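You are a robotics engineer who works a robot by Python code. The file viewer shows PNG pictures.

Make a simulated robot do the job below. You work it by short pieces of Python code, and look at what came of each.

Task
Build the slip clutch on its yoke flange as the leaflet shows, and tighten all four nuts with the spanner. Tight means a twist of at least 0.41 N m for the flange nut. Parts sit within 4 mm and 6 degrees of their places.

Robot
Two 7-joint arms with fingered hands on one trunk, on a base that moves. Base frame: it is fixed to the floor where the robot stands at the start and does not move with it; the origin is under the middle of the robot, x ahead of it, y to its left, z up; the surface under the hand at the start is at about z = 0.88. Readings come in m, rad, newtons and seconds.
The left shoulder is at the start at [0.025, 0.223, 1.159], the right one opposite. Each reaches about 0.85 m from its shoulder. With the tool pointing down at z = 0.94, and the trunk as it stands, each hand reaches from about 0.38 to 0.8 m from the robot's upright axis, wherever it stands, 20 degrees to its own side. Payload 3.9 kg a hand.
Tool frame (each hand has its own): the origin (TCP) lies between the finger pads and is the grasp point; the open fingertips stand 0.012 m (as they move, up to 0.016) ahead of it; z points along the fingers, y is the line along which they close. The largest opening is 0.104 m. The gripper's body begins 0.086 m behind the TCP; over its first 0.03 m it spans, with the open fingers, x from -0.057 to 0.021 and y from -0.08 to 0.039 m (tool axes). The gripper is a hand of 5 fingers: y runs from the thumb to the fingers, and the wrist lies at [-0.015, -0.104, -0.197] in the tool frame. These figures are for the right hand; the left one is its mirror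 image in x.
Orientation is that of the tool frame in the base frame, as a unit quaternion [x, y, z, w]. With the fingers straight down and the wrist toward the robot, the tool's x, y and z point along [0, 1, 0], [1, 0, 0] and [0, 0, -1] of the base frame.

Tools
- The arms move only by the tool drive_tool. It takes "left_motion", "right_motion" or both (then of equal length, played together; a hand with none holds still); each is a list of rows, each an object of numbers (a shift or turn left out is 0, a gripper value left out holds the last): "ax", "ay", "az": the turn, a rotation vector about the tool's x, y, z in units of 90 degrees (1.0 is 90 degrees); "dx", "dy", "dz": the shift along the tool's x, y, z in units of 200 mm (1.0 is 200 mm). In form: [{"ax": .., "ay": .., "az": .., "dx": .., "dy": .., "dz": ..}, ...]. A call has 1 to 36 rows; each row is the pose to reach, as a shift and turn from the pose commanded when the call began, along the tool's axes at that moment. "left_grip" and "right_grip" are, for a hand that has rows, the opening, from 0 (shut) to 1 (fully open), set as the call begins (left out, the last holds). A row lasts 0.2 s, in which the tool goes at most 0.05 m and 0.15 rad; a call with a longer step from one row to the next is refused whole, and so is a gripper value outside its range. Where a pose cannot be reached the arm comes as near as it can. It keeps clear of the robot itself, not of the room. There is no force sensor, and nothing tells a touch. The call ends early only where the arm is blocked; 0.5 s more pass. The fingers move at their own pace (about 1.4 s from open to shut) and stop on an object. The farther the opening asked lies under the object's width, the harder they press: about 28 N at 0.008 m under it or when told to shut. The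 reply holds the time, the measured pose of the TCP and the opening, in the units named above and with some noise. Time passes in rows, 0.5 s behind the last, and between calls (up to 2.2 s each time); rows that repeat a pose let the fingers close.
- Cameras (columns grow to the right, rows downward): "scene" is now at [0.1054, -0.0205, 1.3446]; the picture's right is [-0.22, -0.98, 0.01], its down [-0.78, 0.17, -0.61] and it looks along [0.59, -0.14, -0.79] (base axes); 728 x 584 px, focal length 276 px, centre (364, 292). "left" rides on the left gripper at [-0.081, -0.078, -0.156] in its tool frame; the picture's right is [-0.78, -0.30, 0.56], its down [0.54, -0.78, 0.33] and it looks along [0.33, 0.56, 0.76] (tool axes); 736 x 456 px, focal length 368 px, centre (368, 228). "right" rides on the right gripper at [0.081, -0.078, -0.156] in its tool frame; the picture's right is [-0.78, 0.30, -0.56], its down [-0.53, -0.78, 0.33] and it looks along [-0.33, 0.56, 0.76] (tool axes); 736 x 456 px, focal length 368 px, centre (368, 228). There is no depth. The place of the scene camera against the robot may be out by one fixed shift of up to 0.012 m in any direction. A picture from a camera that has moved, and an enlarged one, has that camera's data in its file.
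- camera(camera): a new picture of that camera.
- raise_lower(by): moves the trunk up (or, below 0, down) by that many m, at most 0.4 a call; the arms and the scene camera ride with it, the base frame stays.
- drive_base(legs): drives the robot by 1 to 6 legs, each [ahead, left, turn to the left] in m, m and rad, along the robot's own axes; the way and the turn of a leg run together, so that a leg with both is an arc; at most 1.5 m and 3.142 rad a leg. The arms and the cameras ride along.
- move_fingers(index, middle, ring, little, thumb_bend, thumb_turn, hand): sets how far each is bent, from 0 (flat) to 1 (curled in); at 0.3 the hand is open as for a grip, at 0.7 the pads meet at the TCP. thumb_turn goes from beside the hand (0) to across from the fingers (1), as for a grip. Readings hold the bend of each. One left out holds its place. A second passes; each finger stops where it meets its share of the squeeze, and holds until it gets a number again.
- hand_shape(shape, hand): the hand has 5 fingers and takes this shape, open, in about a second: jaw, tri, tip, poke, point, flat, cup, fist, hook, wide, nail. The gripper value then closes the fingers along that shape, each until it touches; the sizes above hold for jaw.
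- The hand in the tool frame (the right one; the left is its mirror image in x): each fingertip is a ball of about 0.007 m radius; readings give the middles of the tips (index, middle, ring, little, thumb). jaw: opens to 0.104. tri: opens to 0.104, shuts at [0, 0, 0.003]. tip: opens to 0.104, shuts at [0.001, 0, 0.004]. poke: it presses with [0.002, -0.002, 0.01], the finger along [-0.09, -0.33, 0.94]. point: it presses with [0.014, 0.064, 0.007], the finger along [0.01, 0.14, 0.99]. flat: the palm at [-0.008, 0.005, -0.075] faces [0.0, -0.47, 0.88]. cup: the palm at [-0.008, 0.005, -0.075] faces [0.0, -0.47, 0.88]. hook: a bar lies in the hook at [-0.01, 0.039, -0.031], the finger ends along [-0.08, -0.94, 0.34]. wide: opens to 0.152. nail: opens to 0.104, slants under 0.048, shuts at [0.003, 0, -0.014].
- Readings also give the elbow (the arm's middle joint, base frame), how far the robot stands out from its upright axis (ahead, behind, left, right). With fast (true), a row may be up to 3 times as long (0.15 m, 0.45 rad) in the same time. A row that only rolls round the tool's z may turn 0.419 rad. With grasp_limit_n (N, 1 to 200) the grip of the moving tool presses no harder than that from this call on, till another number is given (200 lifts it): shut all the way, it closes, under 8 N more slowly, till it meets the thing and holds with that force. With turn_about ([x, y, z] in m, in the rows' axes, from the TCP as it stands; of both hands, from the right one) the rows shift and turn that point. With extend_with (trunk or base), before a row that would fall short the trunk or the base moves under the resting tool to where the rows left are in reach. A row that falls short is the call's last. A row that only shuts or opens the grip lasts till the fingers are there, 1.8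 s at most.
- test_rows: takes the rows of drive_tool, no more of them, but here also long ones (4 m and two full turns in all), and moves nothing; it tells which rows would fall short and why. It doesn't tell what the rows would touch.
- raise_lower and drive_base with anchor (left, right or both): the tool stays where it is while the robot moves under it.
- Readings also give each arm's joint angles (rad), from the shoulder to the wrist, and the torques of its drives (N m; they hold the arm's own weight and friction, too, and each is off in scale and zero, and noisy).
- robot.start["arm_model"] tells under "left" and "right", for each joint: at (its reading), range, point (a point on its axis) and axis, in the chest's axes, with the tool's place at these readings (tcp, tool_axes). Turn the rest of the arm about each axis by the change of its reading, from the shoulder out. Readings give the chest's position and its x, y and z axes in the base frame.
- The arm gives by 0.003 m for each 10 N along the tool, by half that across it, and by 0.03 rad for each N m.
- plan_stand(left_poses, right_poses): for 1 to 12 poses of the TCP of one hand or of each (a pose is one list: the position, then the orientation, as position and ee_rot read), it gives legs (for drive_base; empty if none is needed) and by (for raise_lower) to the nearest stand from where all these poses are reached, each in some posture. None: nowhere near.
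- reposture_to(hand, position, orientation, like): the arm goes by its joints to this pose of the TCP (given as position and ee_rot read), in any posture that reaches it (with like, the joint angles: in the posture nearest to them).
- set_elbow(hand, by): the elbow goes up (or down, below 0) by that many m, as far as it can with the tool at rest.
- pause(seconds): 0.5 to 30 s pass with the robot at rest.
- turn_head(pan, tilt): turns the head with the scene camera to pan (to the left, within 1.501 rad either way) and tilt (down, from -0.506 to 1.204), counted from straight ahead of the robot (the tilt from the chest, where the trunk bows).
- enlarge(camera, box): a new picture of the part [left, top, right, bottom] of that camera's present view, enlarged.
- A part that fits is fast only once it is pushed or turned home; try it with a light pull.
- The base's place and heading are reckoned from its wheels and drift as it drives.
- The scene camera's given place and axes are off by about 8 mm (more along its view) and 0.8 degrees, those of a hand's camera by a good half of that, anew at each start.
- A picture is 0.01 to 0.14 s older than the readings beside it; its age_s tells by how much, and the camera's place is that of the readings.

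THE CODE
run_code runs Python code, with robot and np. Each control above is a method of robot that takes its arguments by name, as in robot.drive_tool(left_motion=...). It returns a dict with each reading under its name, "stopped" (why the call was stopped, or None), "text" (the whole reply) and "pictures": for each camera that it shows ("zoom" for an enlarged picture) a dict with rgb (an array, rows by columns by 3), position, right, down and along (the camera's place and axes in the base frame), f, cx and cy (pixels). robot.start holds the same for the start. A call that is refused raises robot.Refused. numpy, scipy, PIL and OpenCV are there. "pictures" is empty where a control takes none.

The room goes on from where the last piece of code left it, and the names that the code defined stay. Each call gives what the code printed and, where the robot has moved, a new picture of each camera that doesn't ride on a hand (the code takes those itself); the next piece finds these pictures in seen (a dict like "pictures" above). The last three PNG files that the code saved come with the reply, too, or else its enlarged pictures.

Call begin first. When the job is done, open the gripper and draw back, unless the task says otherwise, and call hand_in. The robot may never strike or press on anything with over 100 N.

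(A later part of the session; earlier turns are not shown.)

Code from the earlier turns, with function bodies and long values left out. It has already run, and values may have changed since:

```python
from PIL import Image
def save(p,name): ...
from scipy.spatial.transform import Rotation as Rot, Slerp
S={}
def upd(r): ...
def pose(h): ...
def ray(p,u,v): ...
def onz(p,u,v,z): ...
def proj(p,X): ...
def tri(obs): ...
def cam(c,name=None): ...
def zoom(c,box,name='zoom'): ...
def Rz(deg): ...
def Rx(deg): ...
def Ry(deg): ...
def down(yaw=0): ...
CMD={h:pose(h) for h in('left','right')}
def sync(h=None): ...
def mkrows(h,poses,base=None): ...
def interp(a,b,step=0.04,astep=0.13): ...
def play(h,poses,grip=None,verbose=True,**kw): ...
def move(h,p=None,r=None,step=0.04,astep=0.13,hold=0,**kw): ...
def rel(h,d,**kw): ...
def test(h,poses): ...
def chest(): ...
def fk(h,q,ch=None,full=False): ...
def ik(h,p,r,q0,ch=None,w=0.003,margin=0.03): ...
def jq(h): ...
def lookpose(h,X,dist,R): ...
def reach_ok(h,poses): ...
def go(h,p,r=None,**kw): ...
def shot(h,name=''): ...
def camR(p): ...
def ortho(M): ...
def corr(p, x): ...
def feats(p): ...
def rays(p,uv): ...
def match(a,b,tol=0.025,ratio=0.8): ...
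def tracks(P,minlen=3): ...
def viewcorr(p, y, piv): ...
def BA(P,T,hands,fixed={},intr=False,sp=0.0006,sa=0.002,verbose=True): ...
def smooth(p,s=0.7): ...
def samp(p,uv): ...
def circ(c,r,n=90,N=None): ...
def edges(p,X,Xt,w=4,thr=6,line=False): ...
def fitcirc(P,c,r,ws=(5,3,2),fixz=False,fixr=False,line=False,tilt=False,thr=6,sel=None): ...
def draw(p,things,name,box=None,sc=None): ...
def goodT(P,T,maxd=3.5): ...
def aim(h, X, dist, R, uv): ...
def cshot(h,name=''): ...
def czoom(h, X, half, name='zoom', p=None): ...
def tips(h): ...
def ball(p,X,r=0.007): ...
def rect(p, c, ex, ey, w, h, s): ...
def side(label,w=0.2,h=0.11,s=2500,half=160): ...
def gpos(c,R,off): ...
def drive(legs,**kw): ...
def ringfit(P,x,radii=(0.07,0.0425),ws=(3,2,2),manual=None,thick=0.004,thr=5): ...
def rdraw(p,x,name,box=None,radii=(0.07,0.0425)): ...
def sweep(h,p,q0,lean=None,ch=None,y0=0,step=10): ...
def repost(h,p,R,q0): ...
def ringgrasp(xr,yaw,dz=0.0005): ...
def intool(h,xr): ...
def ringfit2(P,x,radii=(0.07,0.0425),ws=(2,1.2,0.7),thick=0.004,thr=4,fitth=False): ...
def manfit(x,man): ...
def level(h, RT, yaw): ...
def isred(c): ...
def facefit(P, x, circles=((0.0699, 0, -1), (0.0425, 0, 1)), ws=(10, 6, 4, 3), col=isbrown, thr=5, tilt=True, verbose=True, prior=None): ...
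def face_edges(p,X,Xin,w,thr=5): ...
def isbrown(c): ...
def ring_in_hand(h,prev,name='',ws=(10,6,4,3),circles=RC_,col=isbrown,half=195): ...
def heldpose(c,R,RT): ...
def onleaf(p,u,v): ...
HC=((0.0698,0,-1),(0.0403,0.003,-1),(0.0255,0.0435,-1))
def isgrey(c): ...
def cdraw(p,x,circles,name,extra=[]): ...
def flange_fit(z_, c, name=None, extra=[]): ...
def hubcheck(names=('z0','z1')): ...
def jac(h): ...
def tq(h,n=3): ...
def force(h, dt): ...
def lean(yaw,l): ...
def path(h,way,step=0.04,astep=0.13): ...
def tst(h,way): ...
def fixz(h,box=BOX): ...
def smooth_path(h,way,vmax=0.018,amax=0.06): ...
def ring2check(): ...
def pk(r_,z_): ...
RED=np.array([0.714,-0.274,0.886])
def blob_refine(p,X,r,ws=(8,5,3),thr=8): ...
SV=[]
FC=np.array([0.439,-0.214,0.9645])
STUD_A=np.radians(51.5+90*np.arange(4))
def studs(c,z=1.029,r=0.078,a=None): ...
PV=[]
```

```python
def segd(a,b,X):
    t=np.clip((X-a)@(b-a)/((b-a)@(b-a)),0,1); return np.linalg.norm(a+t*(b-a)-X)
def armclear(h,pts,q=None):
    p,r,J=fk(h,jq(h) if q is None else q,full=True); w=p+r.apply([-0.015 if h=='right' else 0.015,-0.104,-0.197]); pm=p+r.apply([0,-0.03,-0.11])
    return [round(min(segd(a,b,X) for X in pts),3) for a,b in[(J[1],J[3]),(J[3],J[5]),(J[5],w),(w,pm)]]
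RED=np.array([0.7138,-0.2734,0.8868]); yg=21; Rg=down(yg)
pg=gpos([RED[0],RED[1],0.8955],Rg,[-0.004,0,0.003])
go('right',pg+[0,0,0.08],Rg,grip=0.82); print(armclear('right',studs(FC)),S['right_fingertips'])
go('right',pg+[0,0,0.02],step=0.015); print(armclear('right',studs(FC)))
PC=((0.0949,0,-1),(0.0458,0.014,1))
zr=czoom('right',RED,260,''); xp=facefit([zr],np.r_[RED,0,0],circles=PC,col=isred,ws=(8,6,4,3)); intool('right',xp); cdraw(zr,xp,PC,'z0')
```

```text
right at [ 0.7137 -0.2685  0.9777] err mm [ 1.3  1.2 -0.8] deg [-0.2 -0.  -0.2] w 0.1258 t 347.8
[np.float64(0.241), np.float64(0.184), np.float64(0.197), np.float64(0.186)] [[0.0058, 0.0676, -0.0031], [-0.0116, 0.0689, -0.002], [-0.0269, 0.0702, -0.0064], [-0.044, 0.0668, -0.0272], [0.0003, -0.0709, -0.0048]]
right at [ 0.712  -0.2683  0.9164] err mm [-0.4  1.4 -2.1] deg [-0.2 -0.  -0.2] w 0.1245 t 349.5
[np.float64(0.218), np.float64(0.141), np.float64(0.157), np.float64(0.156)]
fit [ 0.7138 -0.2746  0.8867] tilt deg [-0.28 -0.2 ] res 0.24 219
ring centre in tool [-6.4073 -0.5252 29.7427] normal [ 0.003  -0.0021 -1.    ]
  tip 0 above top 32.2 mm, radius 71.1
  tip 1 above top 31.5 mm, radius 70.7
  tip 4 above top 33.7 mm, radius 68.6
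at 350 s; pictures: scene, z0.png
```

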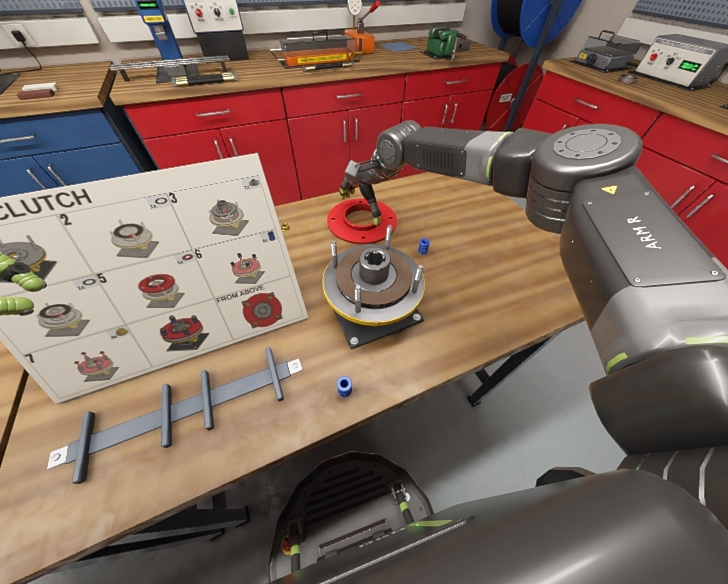

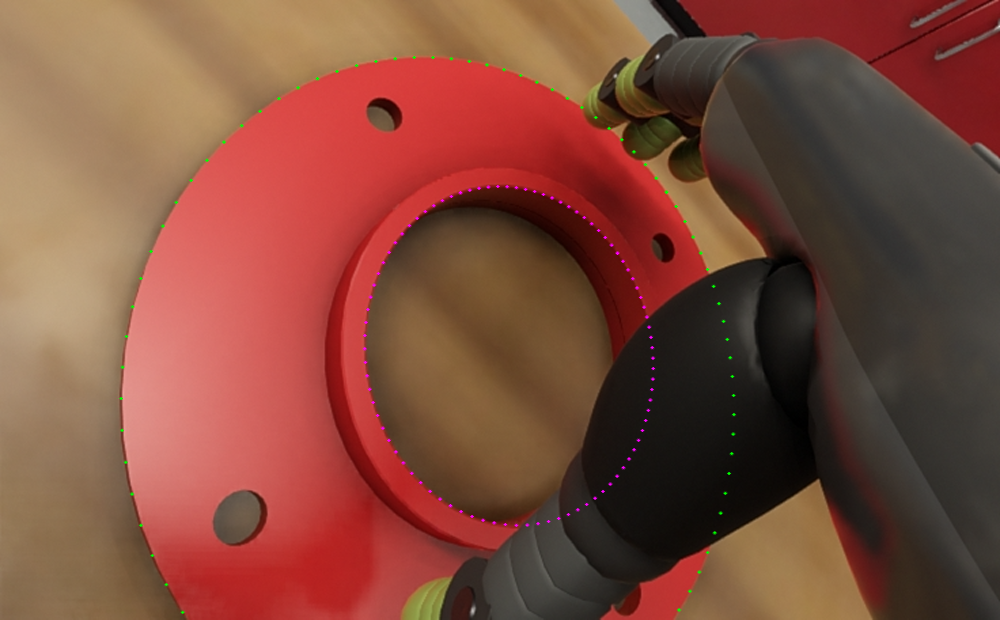

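```python
move('right',CMD['right'][0]+Rg.apply([-0.0015,0,0.0186]),step=0.005,hold=1); t0_=tq('right',2)
move('right',grip=0.53,hold=5,grasp_limit_n=8); print(S['right_fingertips'],force('right',tq('right',2)-t0_))
move('right',grip=0.53,hold=4,grasp_limit_n=200); print(S['right_fingertips'],force('right',tq('right',2)-t0_))
PBOX=[110,90,630,412]
za=fixz('right',PBOX); xp=facefit([za],np.r_[RED,0,0],circles=PC,col=isred,ws=(8,6,4,3)); PT=intool('right',xp); save(za,'z0.png')
rel('right',[0,0,0.008],step=0.002,hold=1); print(S['right_fingertips'],force('right',tq('right',2)-t0_))
zb=fixz('right',PBOX); xp=facefit([zb],xp+[0,0,0.004,0,0],circles=PC,col=isred,ws=(16,12,8,6,4,3)); PT=intool('right',xp); cdraw(zb,xp,PC,'z1')
```

```text
right at [ 0.7119 -0.2716  0.8988] err mm [-1.  -0.5 -1.1] deg [ 0.   0.  -0.2] w 0.1245 t 350.6
right at [ 0.713  -0.2706  0.9016] err mm [0.1 0.5 1.7] deg [-0.1 -0.3 -0.1] w 0.0986 t 353.1
[[0.0067, 0.055, 0.0037], [-0.0123, 0.0549, 0.0046], [-0.0267, 0.0512, 0.0014], [-0.0415, 0.0457, -0.0142], [0.0003, -0.0584, 0.0015]] [2.8961 1.854  2.5021]
right at [ 0.7132 -0.2693  0.9031] err mm [0.3 1.8 3.2] deg [-0.  -0.3  0.1] w 0.0978 t 354.7
[[0.0081, 0.0537, 0.0048], [-0.0114, 0.0537, 0.0039], [-0.0282, 0.05, 0.0007], [-0.0428, 0.0468, -0.0148], [-0.0005, -0.0571, 0.0018]] [2.1642 1.2778 4.2577]
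fit [ 0.7133 -0.2747  0.8866] tilt deg [-0.31 -0.36] res 0.23 155
ring centre in tool [-5.0477 -1.9112 16.5205] normal [ 0.0052  0.     -1.    ]
  tip 0 above top 11.8 mm, radius 57.1
  tip 1 above top 12.6 mm, radius 56.0
  tip 4 above top 14.7 mm, radius 55.4
right at [ 0.7122 -0.2713  0.9079] err mm [-0.7 -0.2  0. ] deg [-0.  -0.3  0. ] w 0.0224 t 356.7
[[0.0034, 0.0281, 0.0067], [-0.0121, 0.0398, 0.0037], [-0.0263, 0.0437, 0.0002], [-0.0428, 0.0479, -0.0147], [0.002, -0.0104, 0.0033]] [-0.5484 -0.2176  3.5185]
fit [ 0.7129 -0.2753  0.8868] tilt deg [-0.24 -0.42] res 0.23 151
ring centre in tool [-4.0489  1.5806 23.614 ] normal [ 0.0055  0.0002 -1.    ]
  tip 0 above top 19.0 mm, radius 39.6
  tip 1 above top 18.9 mm, radius 42.3
  tip 4 above top 19.4 mm, radius 42.1
at 358 s; pictures: scene, z0.png, z1.png
```

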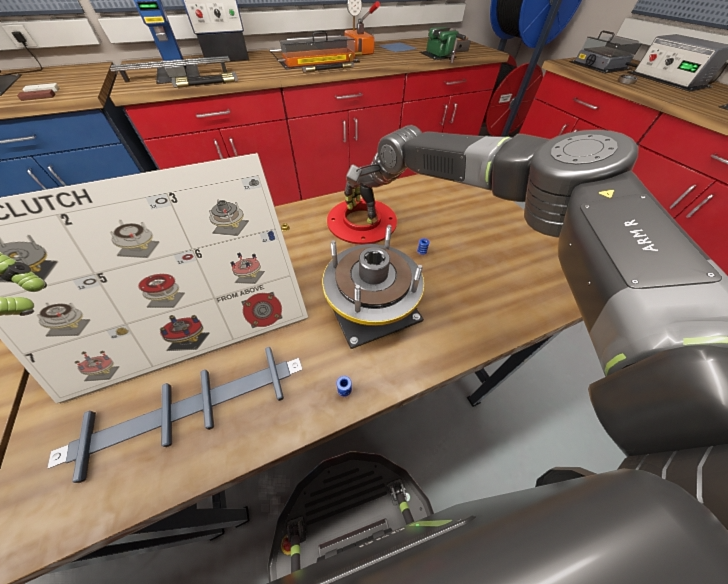

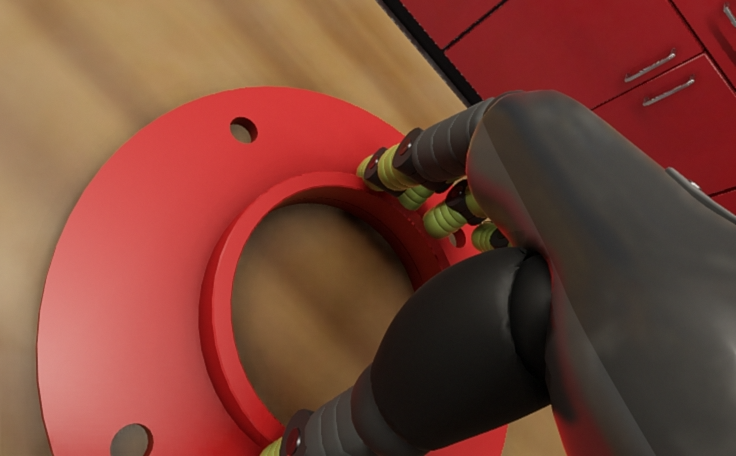

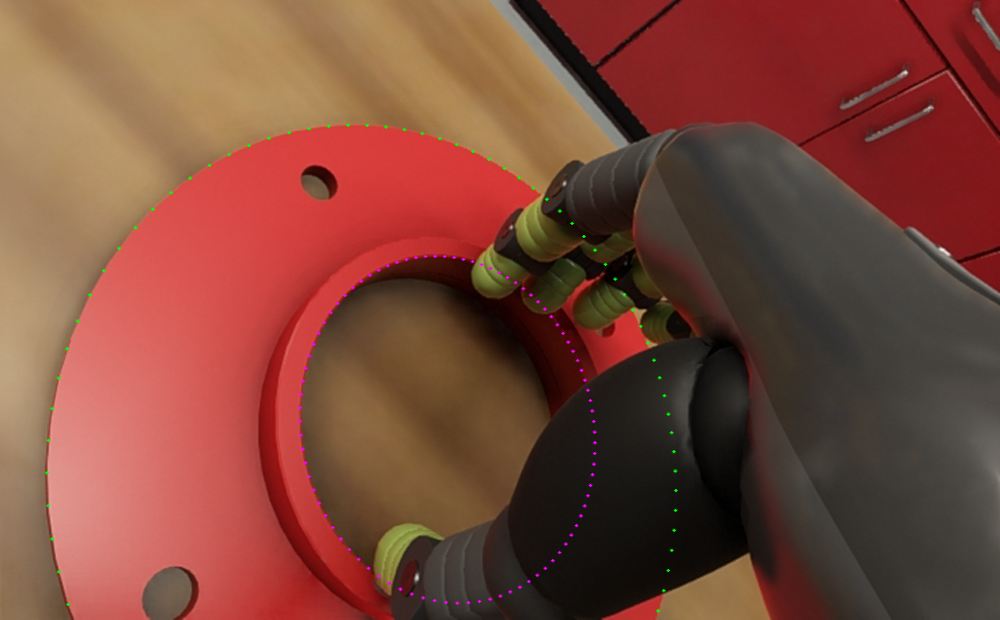

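```python
rel('right',[0,0,0.015],step=0.008); move('right',grip=0.74,hold=6); print(S['right_fingertips'])
za=fixz('right',PBOX); xp=facefit([za],np.r_[RED,0,0],circles=PC,col=isred,ws=(8,6,4,3)); PT=intool('right',xp)
d=PT[0]-np.array([-0.0045,-0.001,0.0095]); print(d)
move('right',CMD['right'][0]+Rg.apply([d[0],d[1],0]),hold=1)
t0_=tq('right',2)
move('right',CMD['right'][0]+Rg.apply([0,0,d[2]]),step=0.004,hold=1); print(force('right',tq('right',2)-t0_))
za=fixz('right',PBOX); xp=facefit([za],np.r_[RED,0,0],circles=PC,col=isred,ws=(8,6,4,3)); PT=intool('right',xp); save(za,'z0.png')
zs=czoom('scene',RED,50,'z1')
```

```text
right at [ 0.7119 -0.2703  0.9231] err mm [-1.   0.8  0.2] deg [-0.2 -0.1 -0.1] w 0.0792 t 358.6
right at [ 0.7111 -0.2706  0.923 ] err mm [-1.8  0.5  0.1] deg [-0.2 -0.1 -0.1] w 0.1132 t 360.6
[[0.0057, 0.0635, 0.0], [-0.011, 0.063, 0.002], [-0.0281, 0.0631, -0.0021], [-0.042, 0.0611, -0.0223], [-0.0003, -0.0633, -0.001]]
fit [ 0.7132 -0.2747  0.8858] tilt deg [-0.2  -0.42] res 0.24 196
ring centre in tool [-4.4263  0.4246 37.2383] normal [ 0.0014 -0.005  -1.    ]
  tip 0 above top 36.9 mm, radius 64.1
  tip 1 above top 34.9 mm, radius 63.1
  tip 4 above top 38.6 mm, radius 63.7
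[0.0001 0.0014 0.0277]
right at [ 0.7126 -0.2681  0.9232] err mm [-1.6  2.4  0.3] deg [-0.2 -0.1 -0.1] w 0.1132 t 361.1
right at [ 0.7129 -0.2691  0.8955] err mm [-1.3  1.4  0.3] deg [-0.  -0.3 -0.1] w 0.1135 t 363.6
[0.6504 0.0825 1.2827]
fit [ 0.7131 -0.2752  0.8864] tilt deg [-0.26 -0.38] res 0.21 176
ring centre in tool [-5.7555 -2.1876  8.8718] normal [ 0.0045 -0.0007 -1.    ]
  tip 0 above top 8.9 mm, radius 66.7
  tip 1 above top 7.7 mm, radius 65.8
  tip 4 above top 9.9 mm, radius 61.3
at 364 s; pictures: scene, z0.png, z1.png
```

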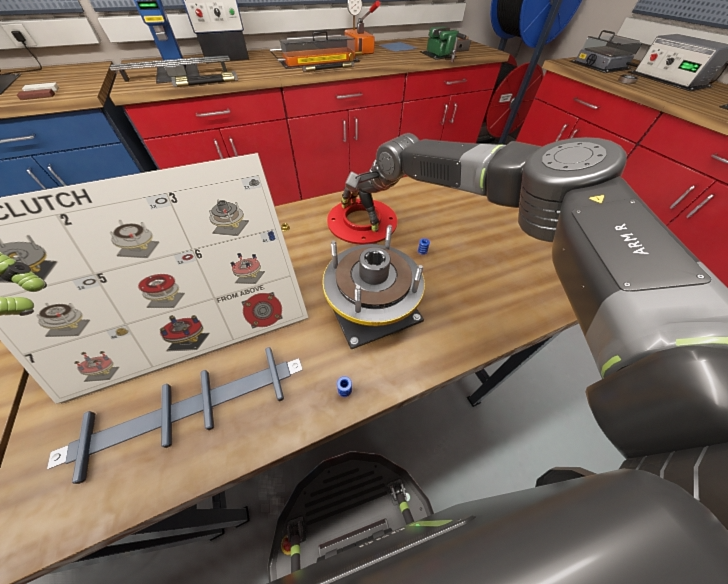

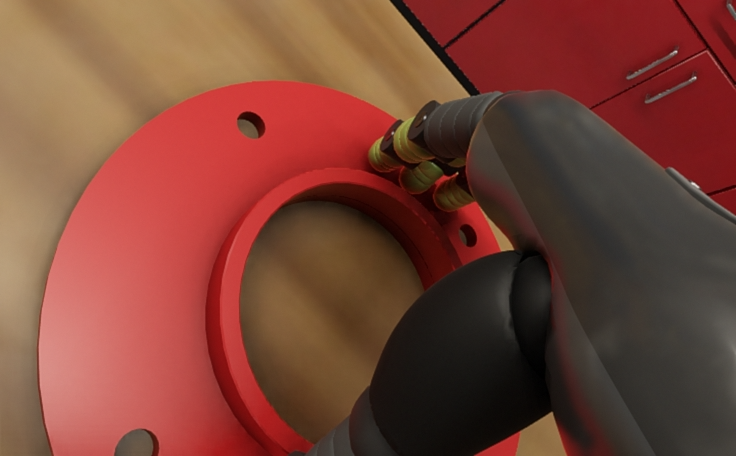

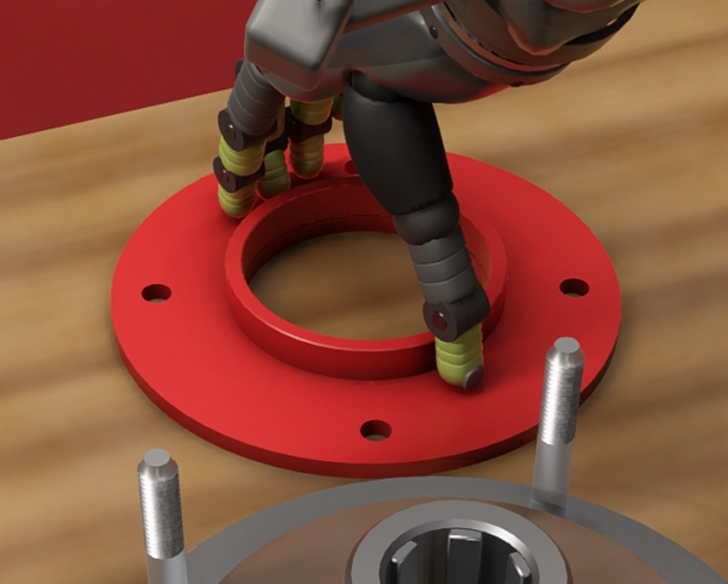

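```python
move('right',CMD['right'][0]+Rg.apply([0,-0.0015,0]),verbose=False)
def pchk(name='',ws=(8,6,4,3)):
    global xp,PT
    p,r=pose('right'); za=fixz('right',PBOX); xp=facefit([za],xp,circles=PC,col=isred,ws=ws); PT=intool('right',xp); print('   F',force('right',tq('right',2)-t0_).round(1),S['right_width'],np.array(S['right_fingertips'])[:,1:].ravel())
    if name: cdraw(za,xp,PC,name)
    return za
move('right',grip=0.58,hold=5,grasp_limit_n=8); pchk()
move('right',grip=0.58,hold=4,grasp_limit_n=200); pchk('z0')
zs=czoom('scene',RED,50,'z1')
```

```text
right at [ 0.7118 -0.2697  0.8984] err mm [-1.   1.3  3.2] deg [-0.2 -0.3  0. ] w 0.0931 t 366.5
fit [ 0.7125 -0.2753  0.8856] tilt deg [-0.29 -0.52] res 0.21 159
ring centre in tool [-5.4298 -1.39   12.7865] normal [ 0.003  -0.0033 -1.    ]
  tip 0 above top 10.1 mm, radius 56.9
  tip 1 above top 9.0 mm, radius 57.8
  tip 4 above top 10.2 mm, radius 56.9
   F [0.4 0.1 4.5] 0.093 [ 0.0543  0.0025  0.0561  0.0036  0.0508 -0.0002  0.0448 -0.0123 -0.0581
  0.0028]
right at [ 0.7116 -0.2705  0.8977] err mm [-1.2  0.5  2.5] deg [-0.1  0.1  0. ] w 0.0951 t 368.2
fit [ 0.7134 -0.2756  0.8863] tilt deg [-0.27 -0.41] res 0.2 143
ring centre in tool [-5.3592 -0.1207 11.367 ] normal [ 0.0058 -0.0066 -1.    ]
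  tip 0 above top 7.3 mm, radius 56.3
  tip 1 above top 8.1 mm, radius 56.1
  tip 4 above top 9.8 mm, radius 56.7
   F [-0.5 -0.4  5.5] 0.0949 [ 0.0549  0.0038  0.0563  0.0024  0.0508 -0.0002  0.0463 -0.0132 -0.0567
  0.002 ]
at 369 s; pictures: scene, z0.png, z1.png
```

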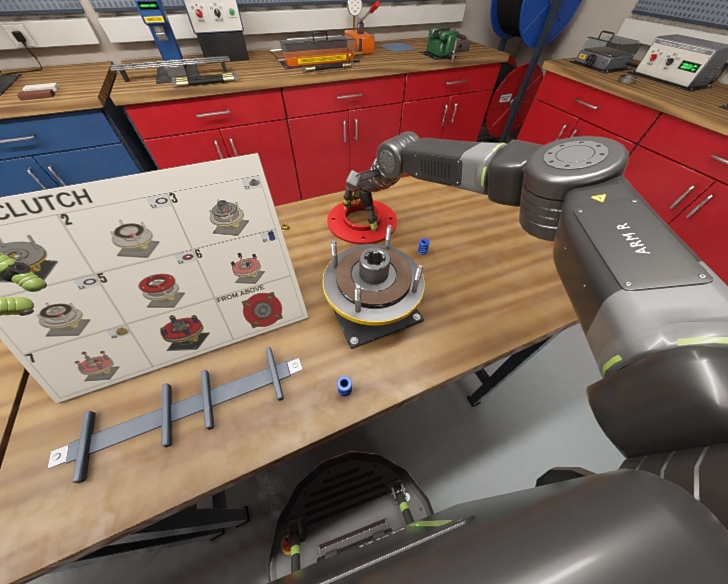

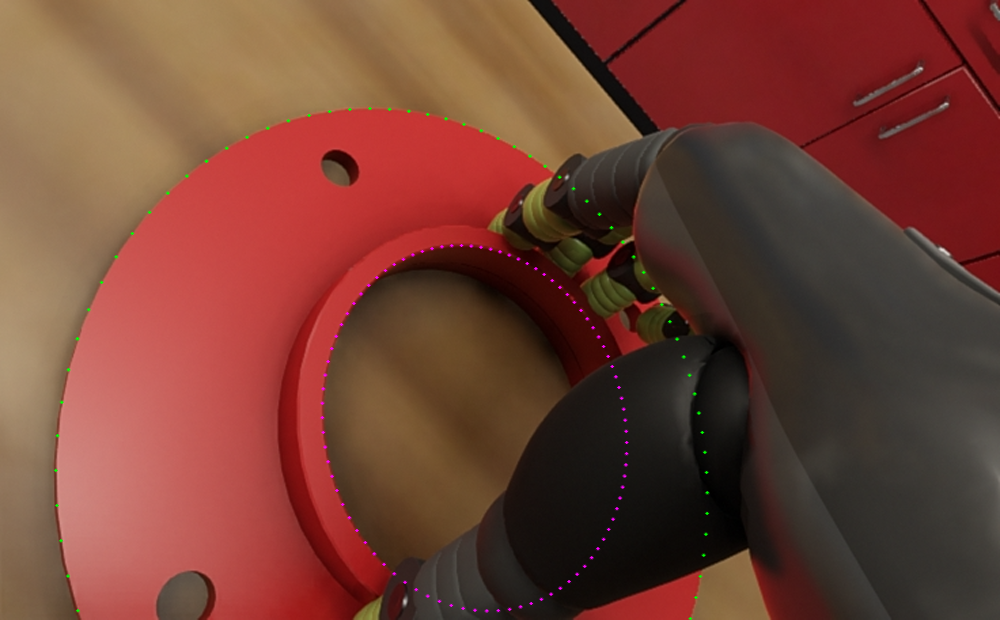

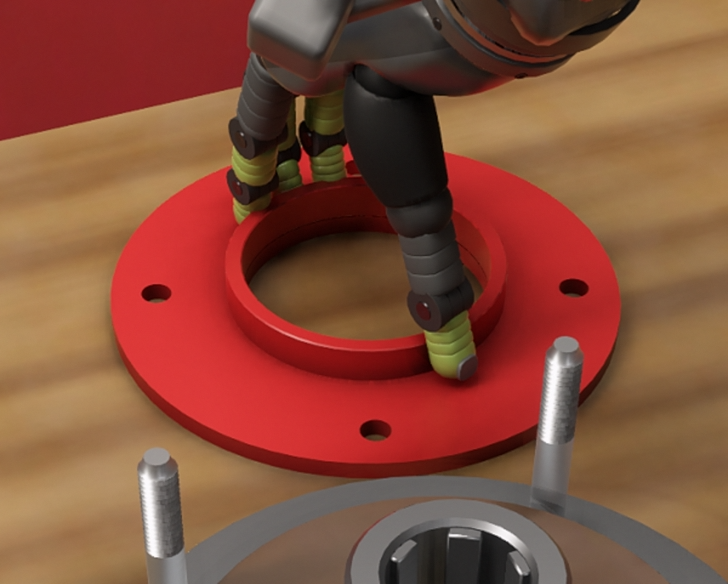

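```python
move('right',grip=0.48,hold=4); pchk()
for i in range(6):
    rel('right',[0,0,0.002],step=0.001); pchk('z0')
    if PT[0][2]>0.0145: break
```

```text
right at [ 0.7113 -0.2705  0.8978] err mm [-1.5  0.5  2.6] deg [-0.3  0.   0.2] w 0.0948 t 369.9
fit [ 0.7134 -0.2755  0.8864] tilt deg [-0.3  -0.42] res 0.22 159
ring centre in tool [-5.3413  0.1951 11.4131] normal [ 0.0036 -0.0071 -1.    ]
  tip 0 above top 7.3 mm, radius 56.0
  tip 1 above top 7.0 mm, radius 55.6
  tip 4 above top 8.4 mm, radius 57.2
   F [-0.8 -0.6  5.8] 0.0948 [ 0.0549  0.0038  0.0554  0.004   0.0506  0.0015  0.0489 -0.0152 -0.0568
  0.0034]
right at [ 0.7112 -0.2705  0.8979] err mm [-1.6  0.5  0.7] deg [-0.3  0.   0.2] w 0.0949 t 370.9
fit [ 0.7134 -0.2756  0.8864] tilt deg [-0.29 -0.39] res 0.23 153
ring centre in tool [-5.4745  0.2755 11.4785] normal [ 0.0033 -0.0067 -1.    ]
  tip 0 above top 7.4 mm, radius 55.9
  tip 1 above top 7.0 mm, radius 56.2
  tip 4 above top 8.5 mm, radius 57.3
   F [ 0.6 -0.   2.4] 0.0949 [ 0.0549  0.0038  0.0547  0.0042  0.0506  0.0015  0.0489 -0.0152 -0.0568
  0.0034]
right at [ 0.7112 -0.2706  0.8981] err mm [-1.6  0.4 -1.1] deg [-0.3  0.2  0.3] w 0.0949 t 372.0
fit [ 0.7124 -0.2744  0.8863] tilt deg [-0.28 -0.35] res 0.22 154
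ring centre in tool [-3.9746 -0.2028 11.7699] normal [ 0.0033 -0.009  -1.    ]
  tip 0 above top 7.5 mm, radius 56.1
  tip 1 above top 7.3 mm, radius 56.7
  tip 4 above top 9.6 mm, radius 55.4
   F [0.2 0.4 0.4] 0.0949 [ 0.0549  0.0038  0.0555  0.0045  0.0506  0.0015  0.0489 -0.0152 -0.0556
  0.0027]
right at [ 0.7105 -0.2702  0.898 ] err mm [-2.3  0.8 -3.2] deg [-0.2  0.3  0.3] w 0.0948 t 373.5
fit [ 0.7124 -0.2745  0.8864] tilt deg [-0.29 -0.36] res 0.24 148
ring centre in tool [-4.6792  0.278  11.6339] normal [ 0.0053 -0.01   -0.9999]
  tip 0 above top 7.3 mm, radius 55.8
  tip 1 above top 6.5 mm, radius 55.7
  tip 4 above top 9.2 mm, radius 56.5
   F [-0.7  0.2 -4.3] 0.0948 [ 0.0549  0.0038  0.0555  0.0045  0.0506  0.0015  0.0489 -0.0152 -0.0571
  0.0027]
right at [ 0.7129 -0.2702  0.8997] err mm [ 0.1  0.8 -3.5] deg [-0.2  0.3  0.2] w 0.0949 t 374.7
fit [ 0.7132 -0.2741  0.8868] tilt deg [-0.12 -0.47] res 0.24 142
ring centre in tool [-3.7219 -1.0994 12.8971] normal [ 0.0032 -0.013  -0.9999]
  tip 0 above top 8.5 mm, radius 55.9
  tip 1 above top 8.5 mm, radius 56.2
  tip 4 above top 10.9 mm, radius 56.1
   F [-1.4  0.2 -7.9] 0.0949 [ 0.0539  0.0037  0.0546  0.0037  0.0506  0.0015  0.0489 -0.0152 -0.0571
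  0.0027]
right at [ 0.7108 -0.2706  0.9016] err mm [-2.   0.4 -3.6] deg [-0.2  0.4 -0.1] w 0.0955 t 376.0
fit [ 0.7136 -0.2758  0.8874] tilt deg [-0.15 -0.62] res 0.24 152
ring centre in tool [-5.8609  0.8356 14.1895] normal [ 0.0061 -0.0164 -0.9998]
  tip 0 above top 9.7 mm, radius 54.5
  tip 1 above top 9.0 mm, radius 54.7
  tip 4 above top 12.2 mm, radius 57.4
   F [-0.6  0.1 -9.9] 0.0955 [ 0.0539  0.0037  0.0551  0.0043  0.0506  0.0015  0.0489 -0.0152 -0.0564
  0.003 ]
right at [ 0.7125 -0.2714  0.9021] err mm [-0.3 -0.4 -5.1] deg [-0.2  0.4 -0.1] w 0.0954 t 377.3
fit [ 0.7142 -0.2747  0.8881] tilt deg [ 0.01 -1.26] res 0.24 143
ring centre in tool [-3.7093  0.466  13.9941] normal [ 0.0076 -0.0278 -0.9996]
  tip 0 above top 8.9 mm, radius 54.5
  tip 1 above top 8.1 mm, radius 55.4
  tip 4 above top 12.6 mm, radius 56.7
   F [-1.5 -0.3 -9.6] 0.0948 [ 0.0534  0.0043  0.0541  0.0041  0.05    0.0006  0.0489 -0.0152 -0.0566
  0.0025]
at 378 s; pictures: scene, z0.png
```

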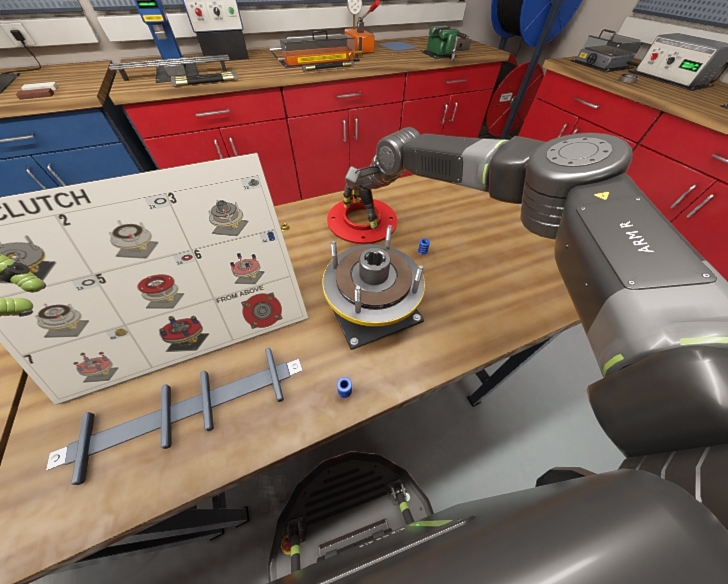

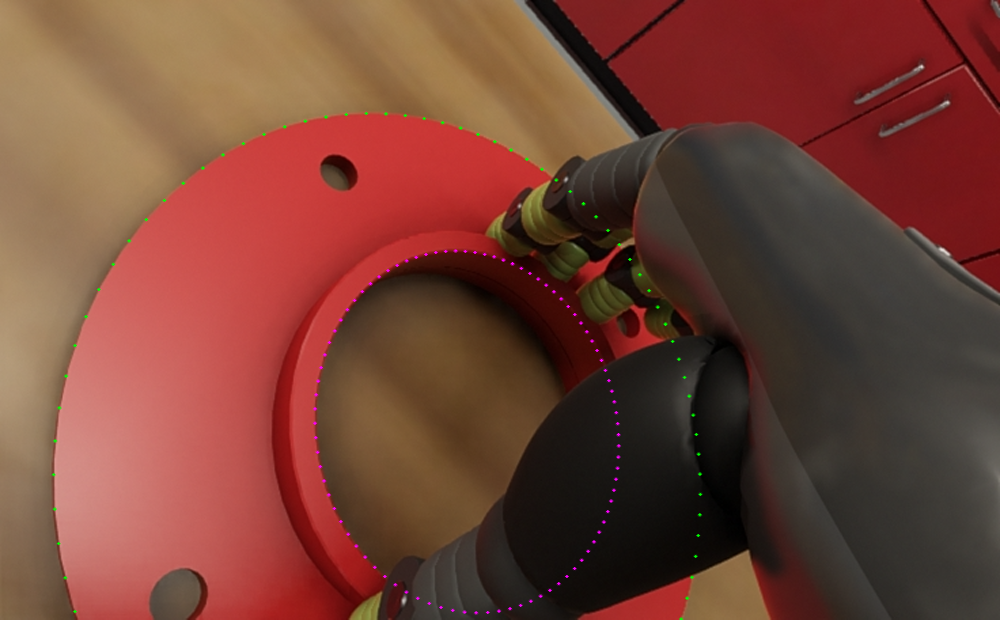

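```python
rel('right',[0,0,-0.007],step=0.002); pchk()
move('right',grip=0.0,hold=8,grasp_limit_n=200); pchk('z0')
print(robot.pause(seconds=0.5)['text'])
```

```text
right at [ 0.7123 -0.2681  0.901 ] err mm [-0.5  2.9  0.8] deg [-0.3  0.8 -0.2] w 0.0948 t 378.8
fit [ 0.714  -0.2752  0.8864] tilt deg [-0.26 -0.51] res 0.23 158
ring centre in tool [-7.2074 -0.7335 14.6282] normal [ 0.0072 -0.0212 -0.9997]
  tip 0 above top 9.9 mm, radius 56.1
  tip 1 above top 9.2 mm, radius 56.2
  tip 4 above top 13.4 mm, radius 56.0
   F [-1.1  0.5 -0.2] 0.0948 [ 0.0538  0.0037  0.0551  0.0042  0.05    0.0006  0.0489 -0.0152 -0.0566
  0.0025]
right at [ 0.7123 -0.2681  0.901 ] err mm [-0.5  2.9  0.8] deg [-0.3  0.8 -0.2] w 0.0948 t 381.3
fit [ 0.7139 -0.2752  0.8864] tilt deg [-0.26 -0.47] res 0.22 144
ring centre in tool [-7.1913 -0.7849 14.649 ] normal [ 0.0069 -0.0204 -0.9998]
  tip 0 above top 9.9 mm, radius 56.2
  tip 1 above top 9.3 mm, radius 56.2
  tip 4 above top 13.3 mm, radius 55.9
   F [-0.3  0.7 -0.8] 0.0948 [ 0.0545  0.004   0.0551  0.0042  0.0513  0.0001  0.0489 -0.0152 -0.0566
  0.0025]
t: 382.3
left_position: [0.3642, 0.1616, 1.1487]
left_ee_rot: [0.664, 0.664, -0.244, 0.241]
left_width: 0.0116
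left_shape: tip
left_bend: [0.66, 0.93, 0.95, 0.96, 0.66, 1.0]
left_fingertips: [[-0.0009, 0.0116, 0.0034], [0.0093, -0.0045, -0.0473], [0.0247, -0.007, -0.0551], [0.0362, -0.0083, -0.0621], [-0.0004, -0.0136, 0.0033]]
left_joint angles: [1.948, 1.602, -1.403, 2.349, 1.836, -1.025, 1.068]
left_joint torques: [6.7, -4.41, 5.93, -2.58, 0.03, 1.01, 0.04]
left_elbow: [0.0527, 0.4886, 1.1776]
right_position: [0.7123, -0.2682, 0.901]
right_ee_rot: [0.568, 0.823, -0.007, -0.003]
right_width: 0.0948
right_shape: wide
right_bend: [0.34, 0.33, 0.37, 0.39, 0.33, 0.98]
right_fingertips: [[0.0062, 0.0545, 0.004], [-0.0112, 0.0551, 0.0042], [-0.028, 0.0513, 0.0001], [-0.043, 0.0489, -0.0152], [-0.0008, -0.0566, 0.0025]]
right_joint angles: [1.628, 0.482, -1.904, 0.918, 1.744, -0.691, 0.066]
right_joint torques: [18.82, 0.24, 5.33, -1.64, -0.04, 0.84, -0.07]
right_elbow: [0.3408, -0.4202, 1.1709]
trunk travel left (down, up): [-0.288, 0.103]
robot x, y, heading: [0.0176, -0.0597, 0.003]
stands out: [0.767, 0.374, 0.62, 0.43]
chest position: [0.0064, -0.0612, 1.173]
chest axes: [[0.9991, -0.0003, -0.0414], [0.0003, 1.0, -0.001], [0.0414, 0.001, 0.9991]]
head pan, tilt: [-0.3, 0.869]
at 382 s; pictures: scene, z0.png
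```

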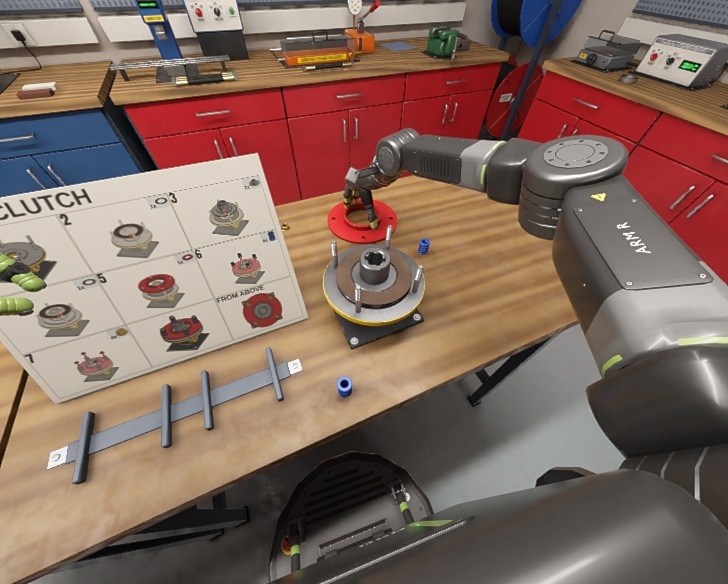

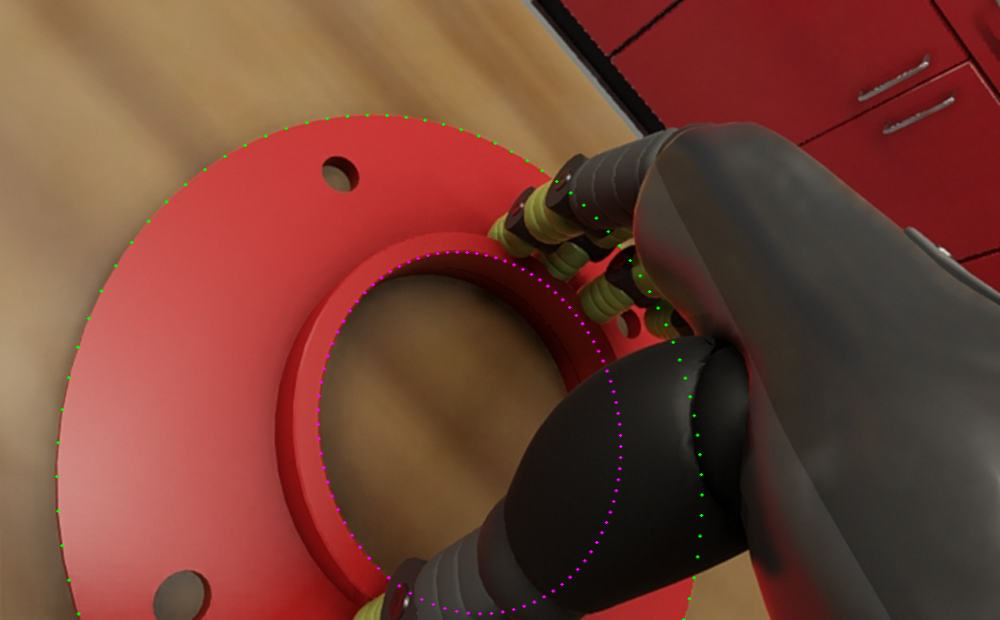

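```python
move('right',grip=0.72,hold=3,verbose=False); 
move('right',CMD['right'][0]+Rg.apply([0,0,0.0015]),verbose=False); t0_=tq('right',2)
def spacing(h):
    t=np.array(S[h+'_fingertips']); return round(((t[0,1]+t[1,1])/2-t[4,1])*1000,1)
move('right',grip=0.0,hold=8,grasp_limit_n=2); pchk(); print(spacing('right'))
d=PT[0][2]-0.0118; move('right',CMD['right'][0]+Rg.apply([0,0,d]),step=0.001,hold=1); pchk(); print(spacing('right'))
for f_ in(5,10,20,200):
    move('right',grip=0.0,hold=5,grasp_limit_n=f_,verbose=False); print('limit',f_,spacing('right'),S['right_width'],S['right_bend'])
pchk('z0');
```

```text
right at [ 0.7119 -0.269   0.8988] err mm [-0.9  2.   0.1] deg [-0.1 -0.1  0. ] w 0.0963 t 388.9
fit [ 0.7134 -0.2758  0.887 ] tilt deg [-0.38 -0.41] res 0.23 156
ring centre in tool [-6.894  -1.0118 11.8398] normal [ 0.0071 -0.0032 -1.    ]
  tip 0 above top 8.9 mm, radius 60.4
  tip 1 above top 8.5 mm, radius 57.1
  tip 4 above top 10.1 mm, radius 57.3
   F [ 2.3 -0.1  1.2] 0.0963 [ 0.058   0.0028  0.0559  0.0031  0.0535  0.0007  0.0507 -0.0156 -0.058
  0.002 ]
115.0
right at [ 0.7119 -0.269   0.8988] err mm [-0.9  2.   0.2] deg [-0.1 -0.1  0. ] w 0.0963 t 389.9
fit [ 0.7134 -0.2758  0.887 ] tilt deg [-0.36 -0.4 ] res 0.24 161
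ring centre in tool [-6.8955 -1.0152 11.8513] normal [ 0.0067 -0.0031 -1.    ]
  tip 0 above top 9.0 mm, radius 60.4
  tip 1 above top 8.5 mm, radius 57.1
  tip 4 above top 10.1 mm, radius 57.3
   F [ 2.  -0.3  1.4] 0.0963 [ 0.058   0.0028  0.0559  0.0031  0.0535  0.0007  0.0507 -0.0156 -0.058
  0.002 ]
115.0
limit 5 114.3 0.0989 [0.31, 0.32, 0.35, 0.39, 0.32, 0.97]
limit 10 113.6 0.0979 [0.31, 0.32, 0.35, 0.39, 0.21, 0.97]
limit 20 111.8 0.0948 [0.33, 0.32, 0.35, 0.39, 0.34, 0.97]
limit 200 112.0 0.0977 [0.32, 0.33, 0.36, 0.39, 0.32, 0.98]
fit [ 0.7134 -0.2758  0.8873] tilt deg [-0.21 -0.42] res 0.24 159
ring centre in tool [-6.0173  0.5226 12.6536] normal [ 0.0073 -0.0039 -1.    ]
  tip 0 above top 8.4 mm, radius 57.0
  tip 1 above top 9.0 mm, radius 56.0
  tip 4 above top 10.1 mm, radius 56.4
   F [ 0.5 -0.3  2.8] 0.0977 [ 0.0562  0.0041  0.0563  0.0034  0.0524  0.0004  0.0479 -0.0145 -0.0557
  0.0028]
at 396 s; pictures: scene, z0.png
```

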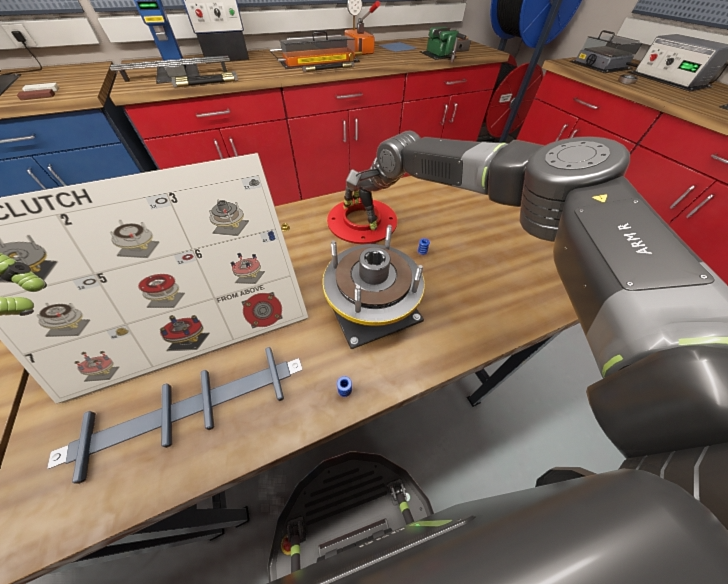

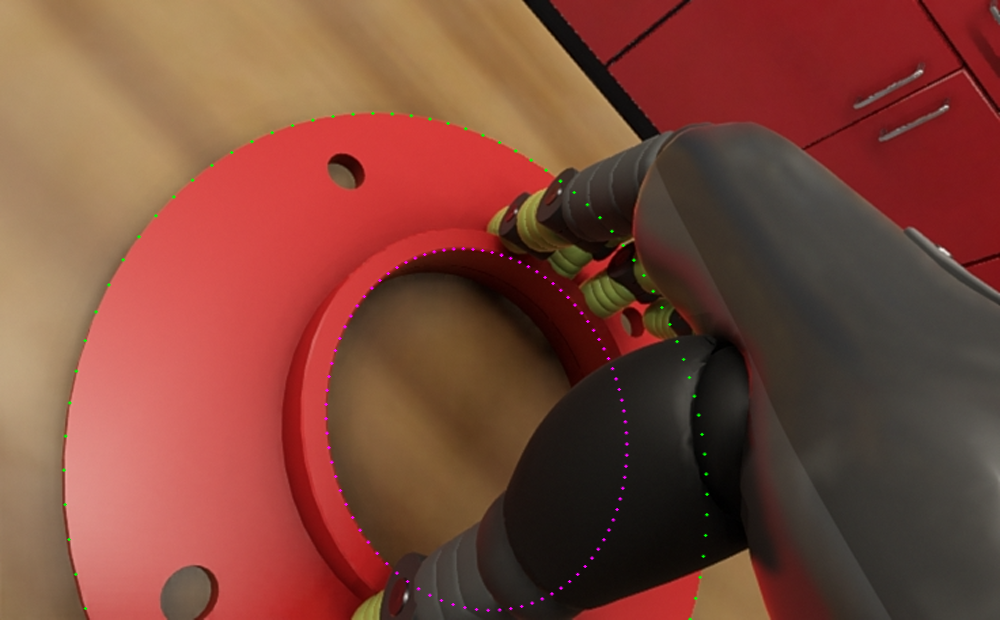

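```python
rel('right',[0,0,0.012],step=0.002); pchk('z0',ws=(16,12,8,6,4,3)); print(spacing('right'))
```

```text
right at [ 0.7121 -0.2689  0.9099] err mm [-0.7  2.1 -0.7] deg [0. 0. 0.] w 0.0076 t 398.5
fit [ 0.7113 -0.2734  0.8838] tilt deg [-4.13 -5.84] res 0.82 138
ring centre in tool [-3.8988 -2.4037 26.0585] normal [ 0.1037 -0.0691 -0.9922]
  tip 0 above top 21.8 mm, radius 15.7
  tip 1 above top 20.3 mm, radius 16.9
  tip 4 above top 23.8 mm, radius 6.9
   F [ 0.4  0.2 -0.6] 0.0 [ 0.0034  0.005   0.0024  0.0031  0.0265  0.      0.0178 -0.0122 -0.0067
  0.0026]
9.6
at 399 s; pictures: scene, z0.png
```

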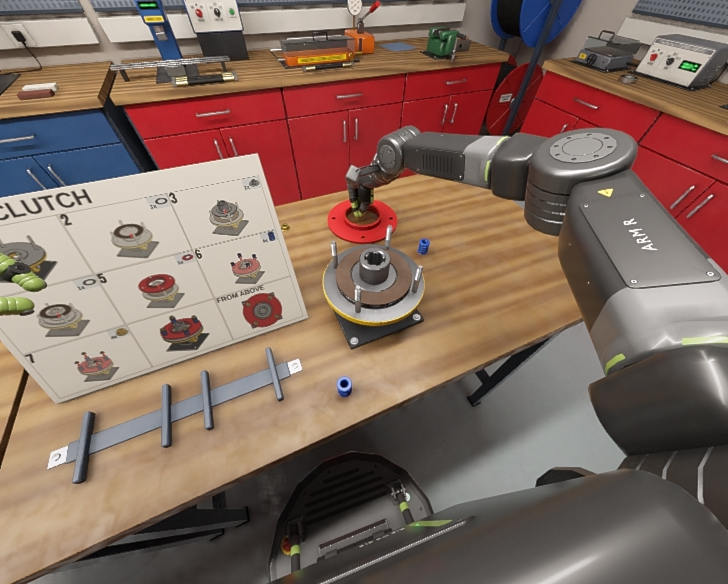

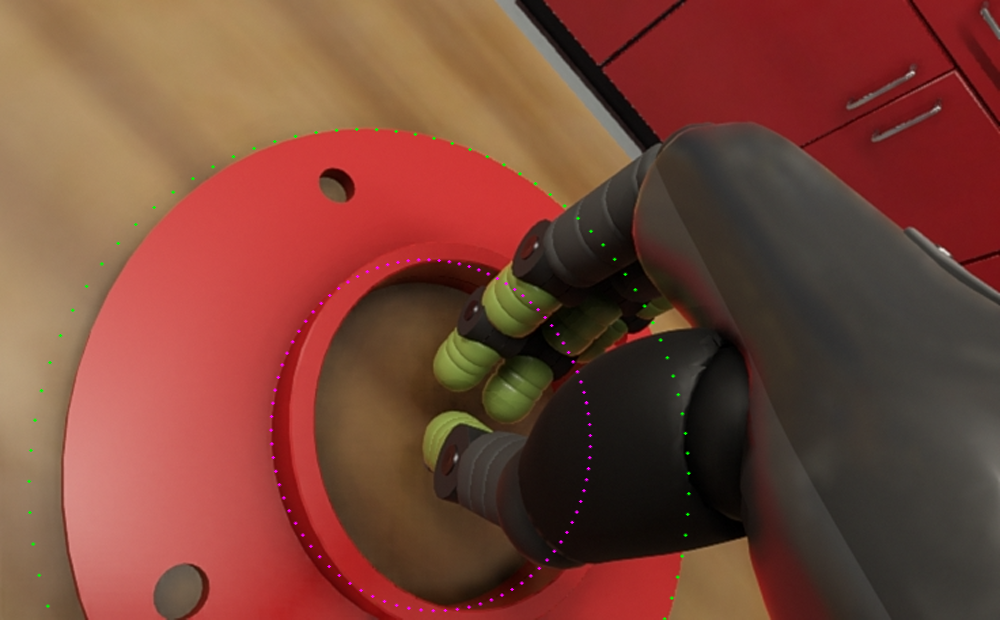

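```python
rel('right',[0,0,0.12],step=0.02); go('right',[0.55,-0.33,1.12],down(10))
go('right',[0.36,-0.33,1.2],Rx(40)*down(0)); upd(robot.hand_shape(shape='tri',hand='right'))
tp=np.array([0.35,0.0,1.16])
p,R=aim('right',tp+[0,0,0.02],0.42,Rx(60)*down(0),(130,230)); go('right',p,R)
q=cshot('right',''); cp=q['position']
ex=(tp-cp)/np.linalg.norm(tp-cp); ey=np.cross([0,0,-1],ex); ey/=np.linalg.norm(ey); ez=np.cross(ex,ey)
Rs=Rot.from_matrix(np.array([ex,ey,ez]).T); go('left',tp,Rs)
upd(robot.hand_shape(shape='tri',hand='left'))
ims=[]
move('left',grip=0.0,hold=8,verbose=False); ims.append(side('tri',w=0.12,h=0.1,s=3600,half=100))
move('left',grip=0.4,hold=4,verbose=False)
for fb,tb in[(0.62,0.78),(0.56,0.85),(0.5,0.92),(0.45,1.0)]:
    upd(robot.move_fingers(index=fb,middle=fb,thumb_bend=tb,hand='left')); upd(robot.pause(seconds=0.5))
    ims.append(side(f'f{fb} t{tb}',w=0.12,h=0.1,s=3600,half=100))
ims.append(ims[0]*0)
Image.fromarray(np.vstack([np.hstack(ims[i:i+3]) for i in range(0,6,3)])).save('z0.png')
```

```text
right at [ 0.7108 -0.2695  1.0295] err mm [-2.   1.5 -1.1] deg [-0.1 -0.1 -0.2] w 0.0 t 401.5
right at [ 0.5486 -0.3299  1.1205] err mm [-1.4  0.1  0.5] deg [ 0.2 -0.1  0.3] w 0.0 t 403.1
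right at [ 0.3581 -0.3298  1.2005] err mm [-1.9  0.2  0.5] deg [-0.2 -0.1  0.2] w 0.0 t 405.5
right at [ 0.2975 -0.2787  1.1786] err mm [-3.2 -0.5  1.2] deg [-0.1 -0.1 -0.2] w 0.0982 t 407.6
left at [ 0.3502 -0.0017  1.1603] err mm [ 0.2 -1.7  0.3] deg [-0.   0.1  0.3] w 0.0116 t 409.8
tri 0.0207 [0.42, 0.75, 1.0, 1.0, 0.78, 1.0] [[-0.0078, 0.0375, 0.0078], [0.0098, -0.0082, -0.004], [0.0235, -0.006, -0.0641], [0.0363, -0.006, -0.0692], [-0.0046, 0.0194, -0.0073]]
f0.62 t0.78 0.0 [0.62, 0.62, 0.95, 0.96, 0.77, 1.0] [[-0.006, 0.018, 0.0037], [0.0102, 0.0169, 0.0039], [0.0243, -0.0067, -0.0561], [0.0371, -0.0074, -0.0615], [-0.0043, 0.0058, -0.0032]]
f0.56 t0.85 0.0016 [0.56, 0.56, 0.95, 0.96, 0.83, 1.0] [[-0.0057, 0.0255, 0.0042], [0.0112, 0.0253, 0.0043], [0.0243, -0.0067, -0.0561], [0.0371, -0.0074, -0.0615], [-0.0061, 0.0179, -0.0103]]
f0.5 t0.92 0.0085 [0.5, 0.5, 0.95, 0.96, 0.89, 1.0] [[-0.0061, 0.0329, 0.0036], [0.0111, 0.0325, 0.0046], [0.0243, -0.0067, -0.0561], [0.0371, -0.0074, -0.0615], [-0.0089, 0.0277, -0.0188]]
f0.45 t1.0 0.0161 [0.44, 0.45, 0.95, 0.96, 0.95, 1.0] [[-0.0059, 0.0412, 0.0036], [0.0111, 0.0394, 0.0041], [0.0243, -0.0067, -0.0561], [0.0371, -0.0074, -0.0615], [-0.0106, 0.0326, -0.0251]]
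at 427 s; pictures: scene, z0.png
```

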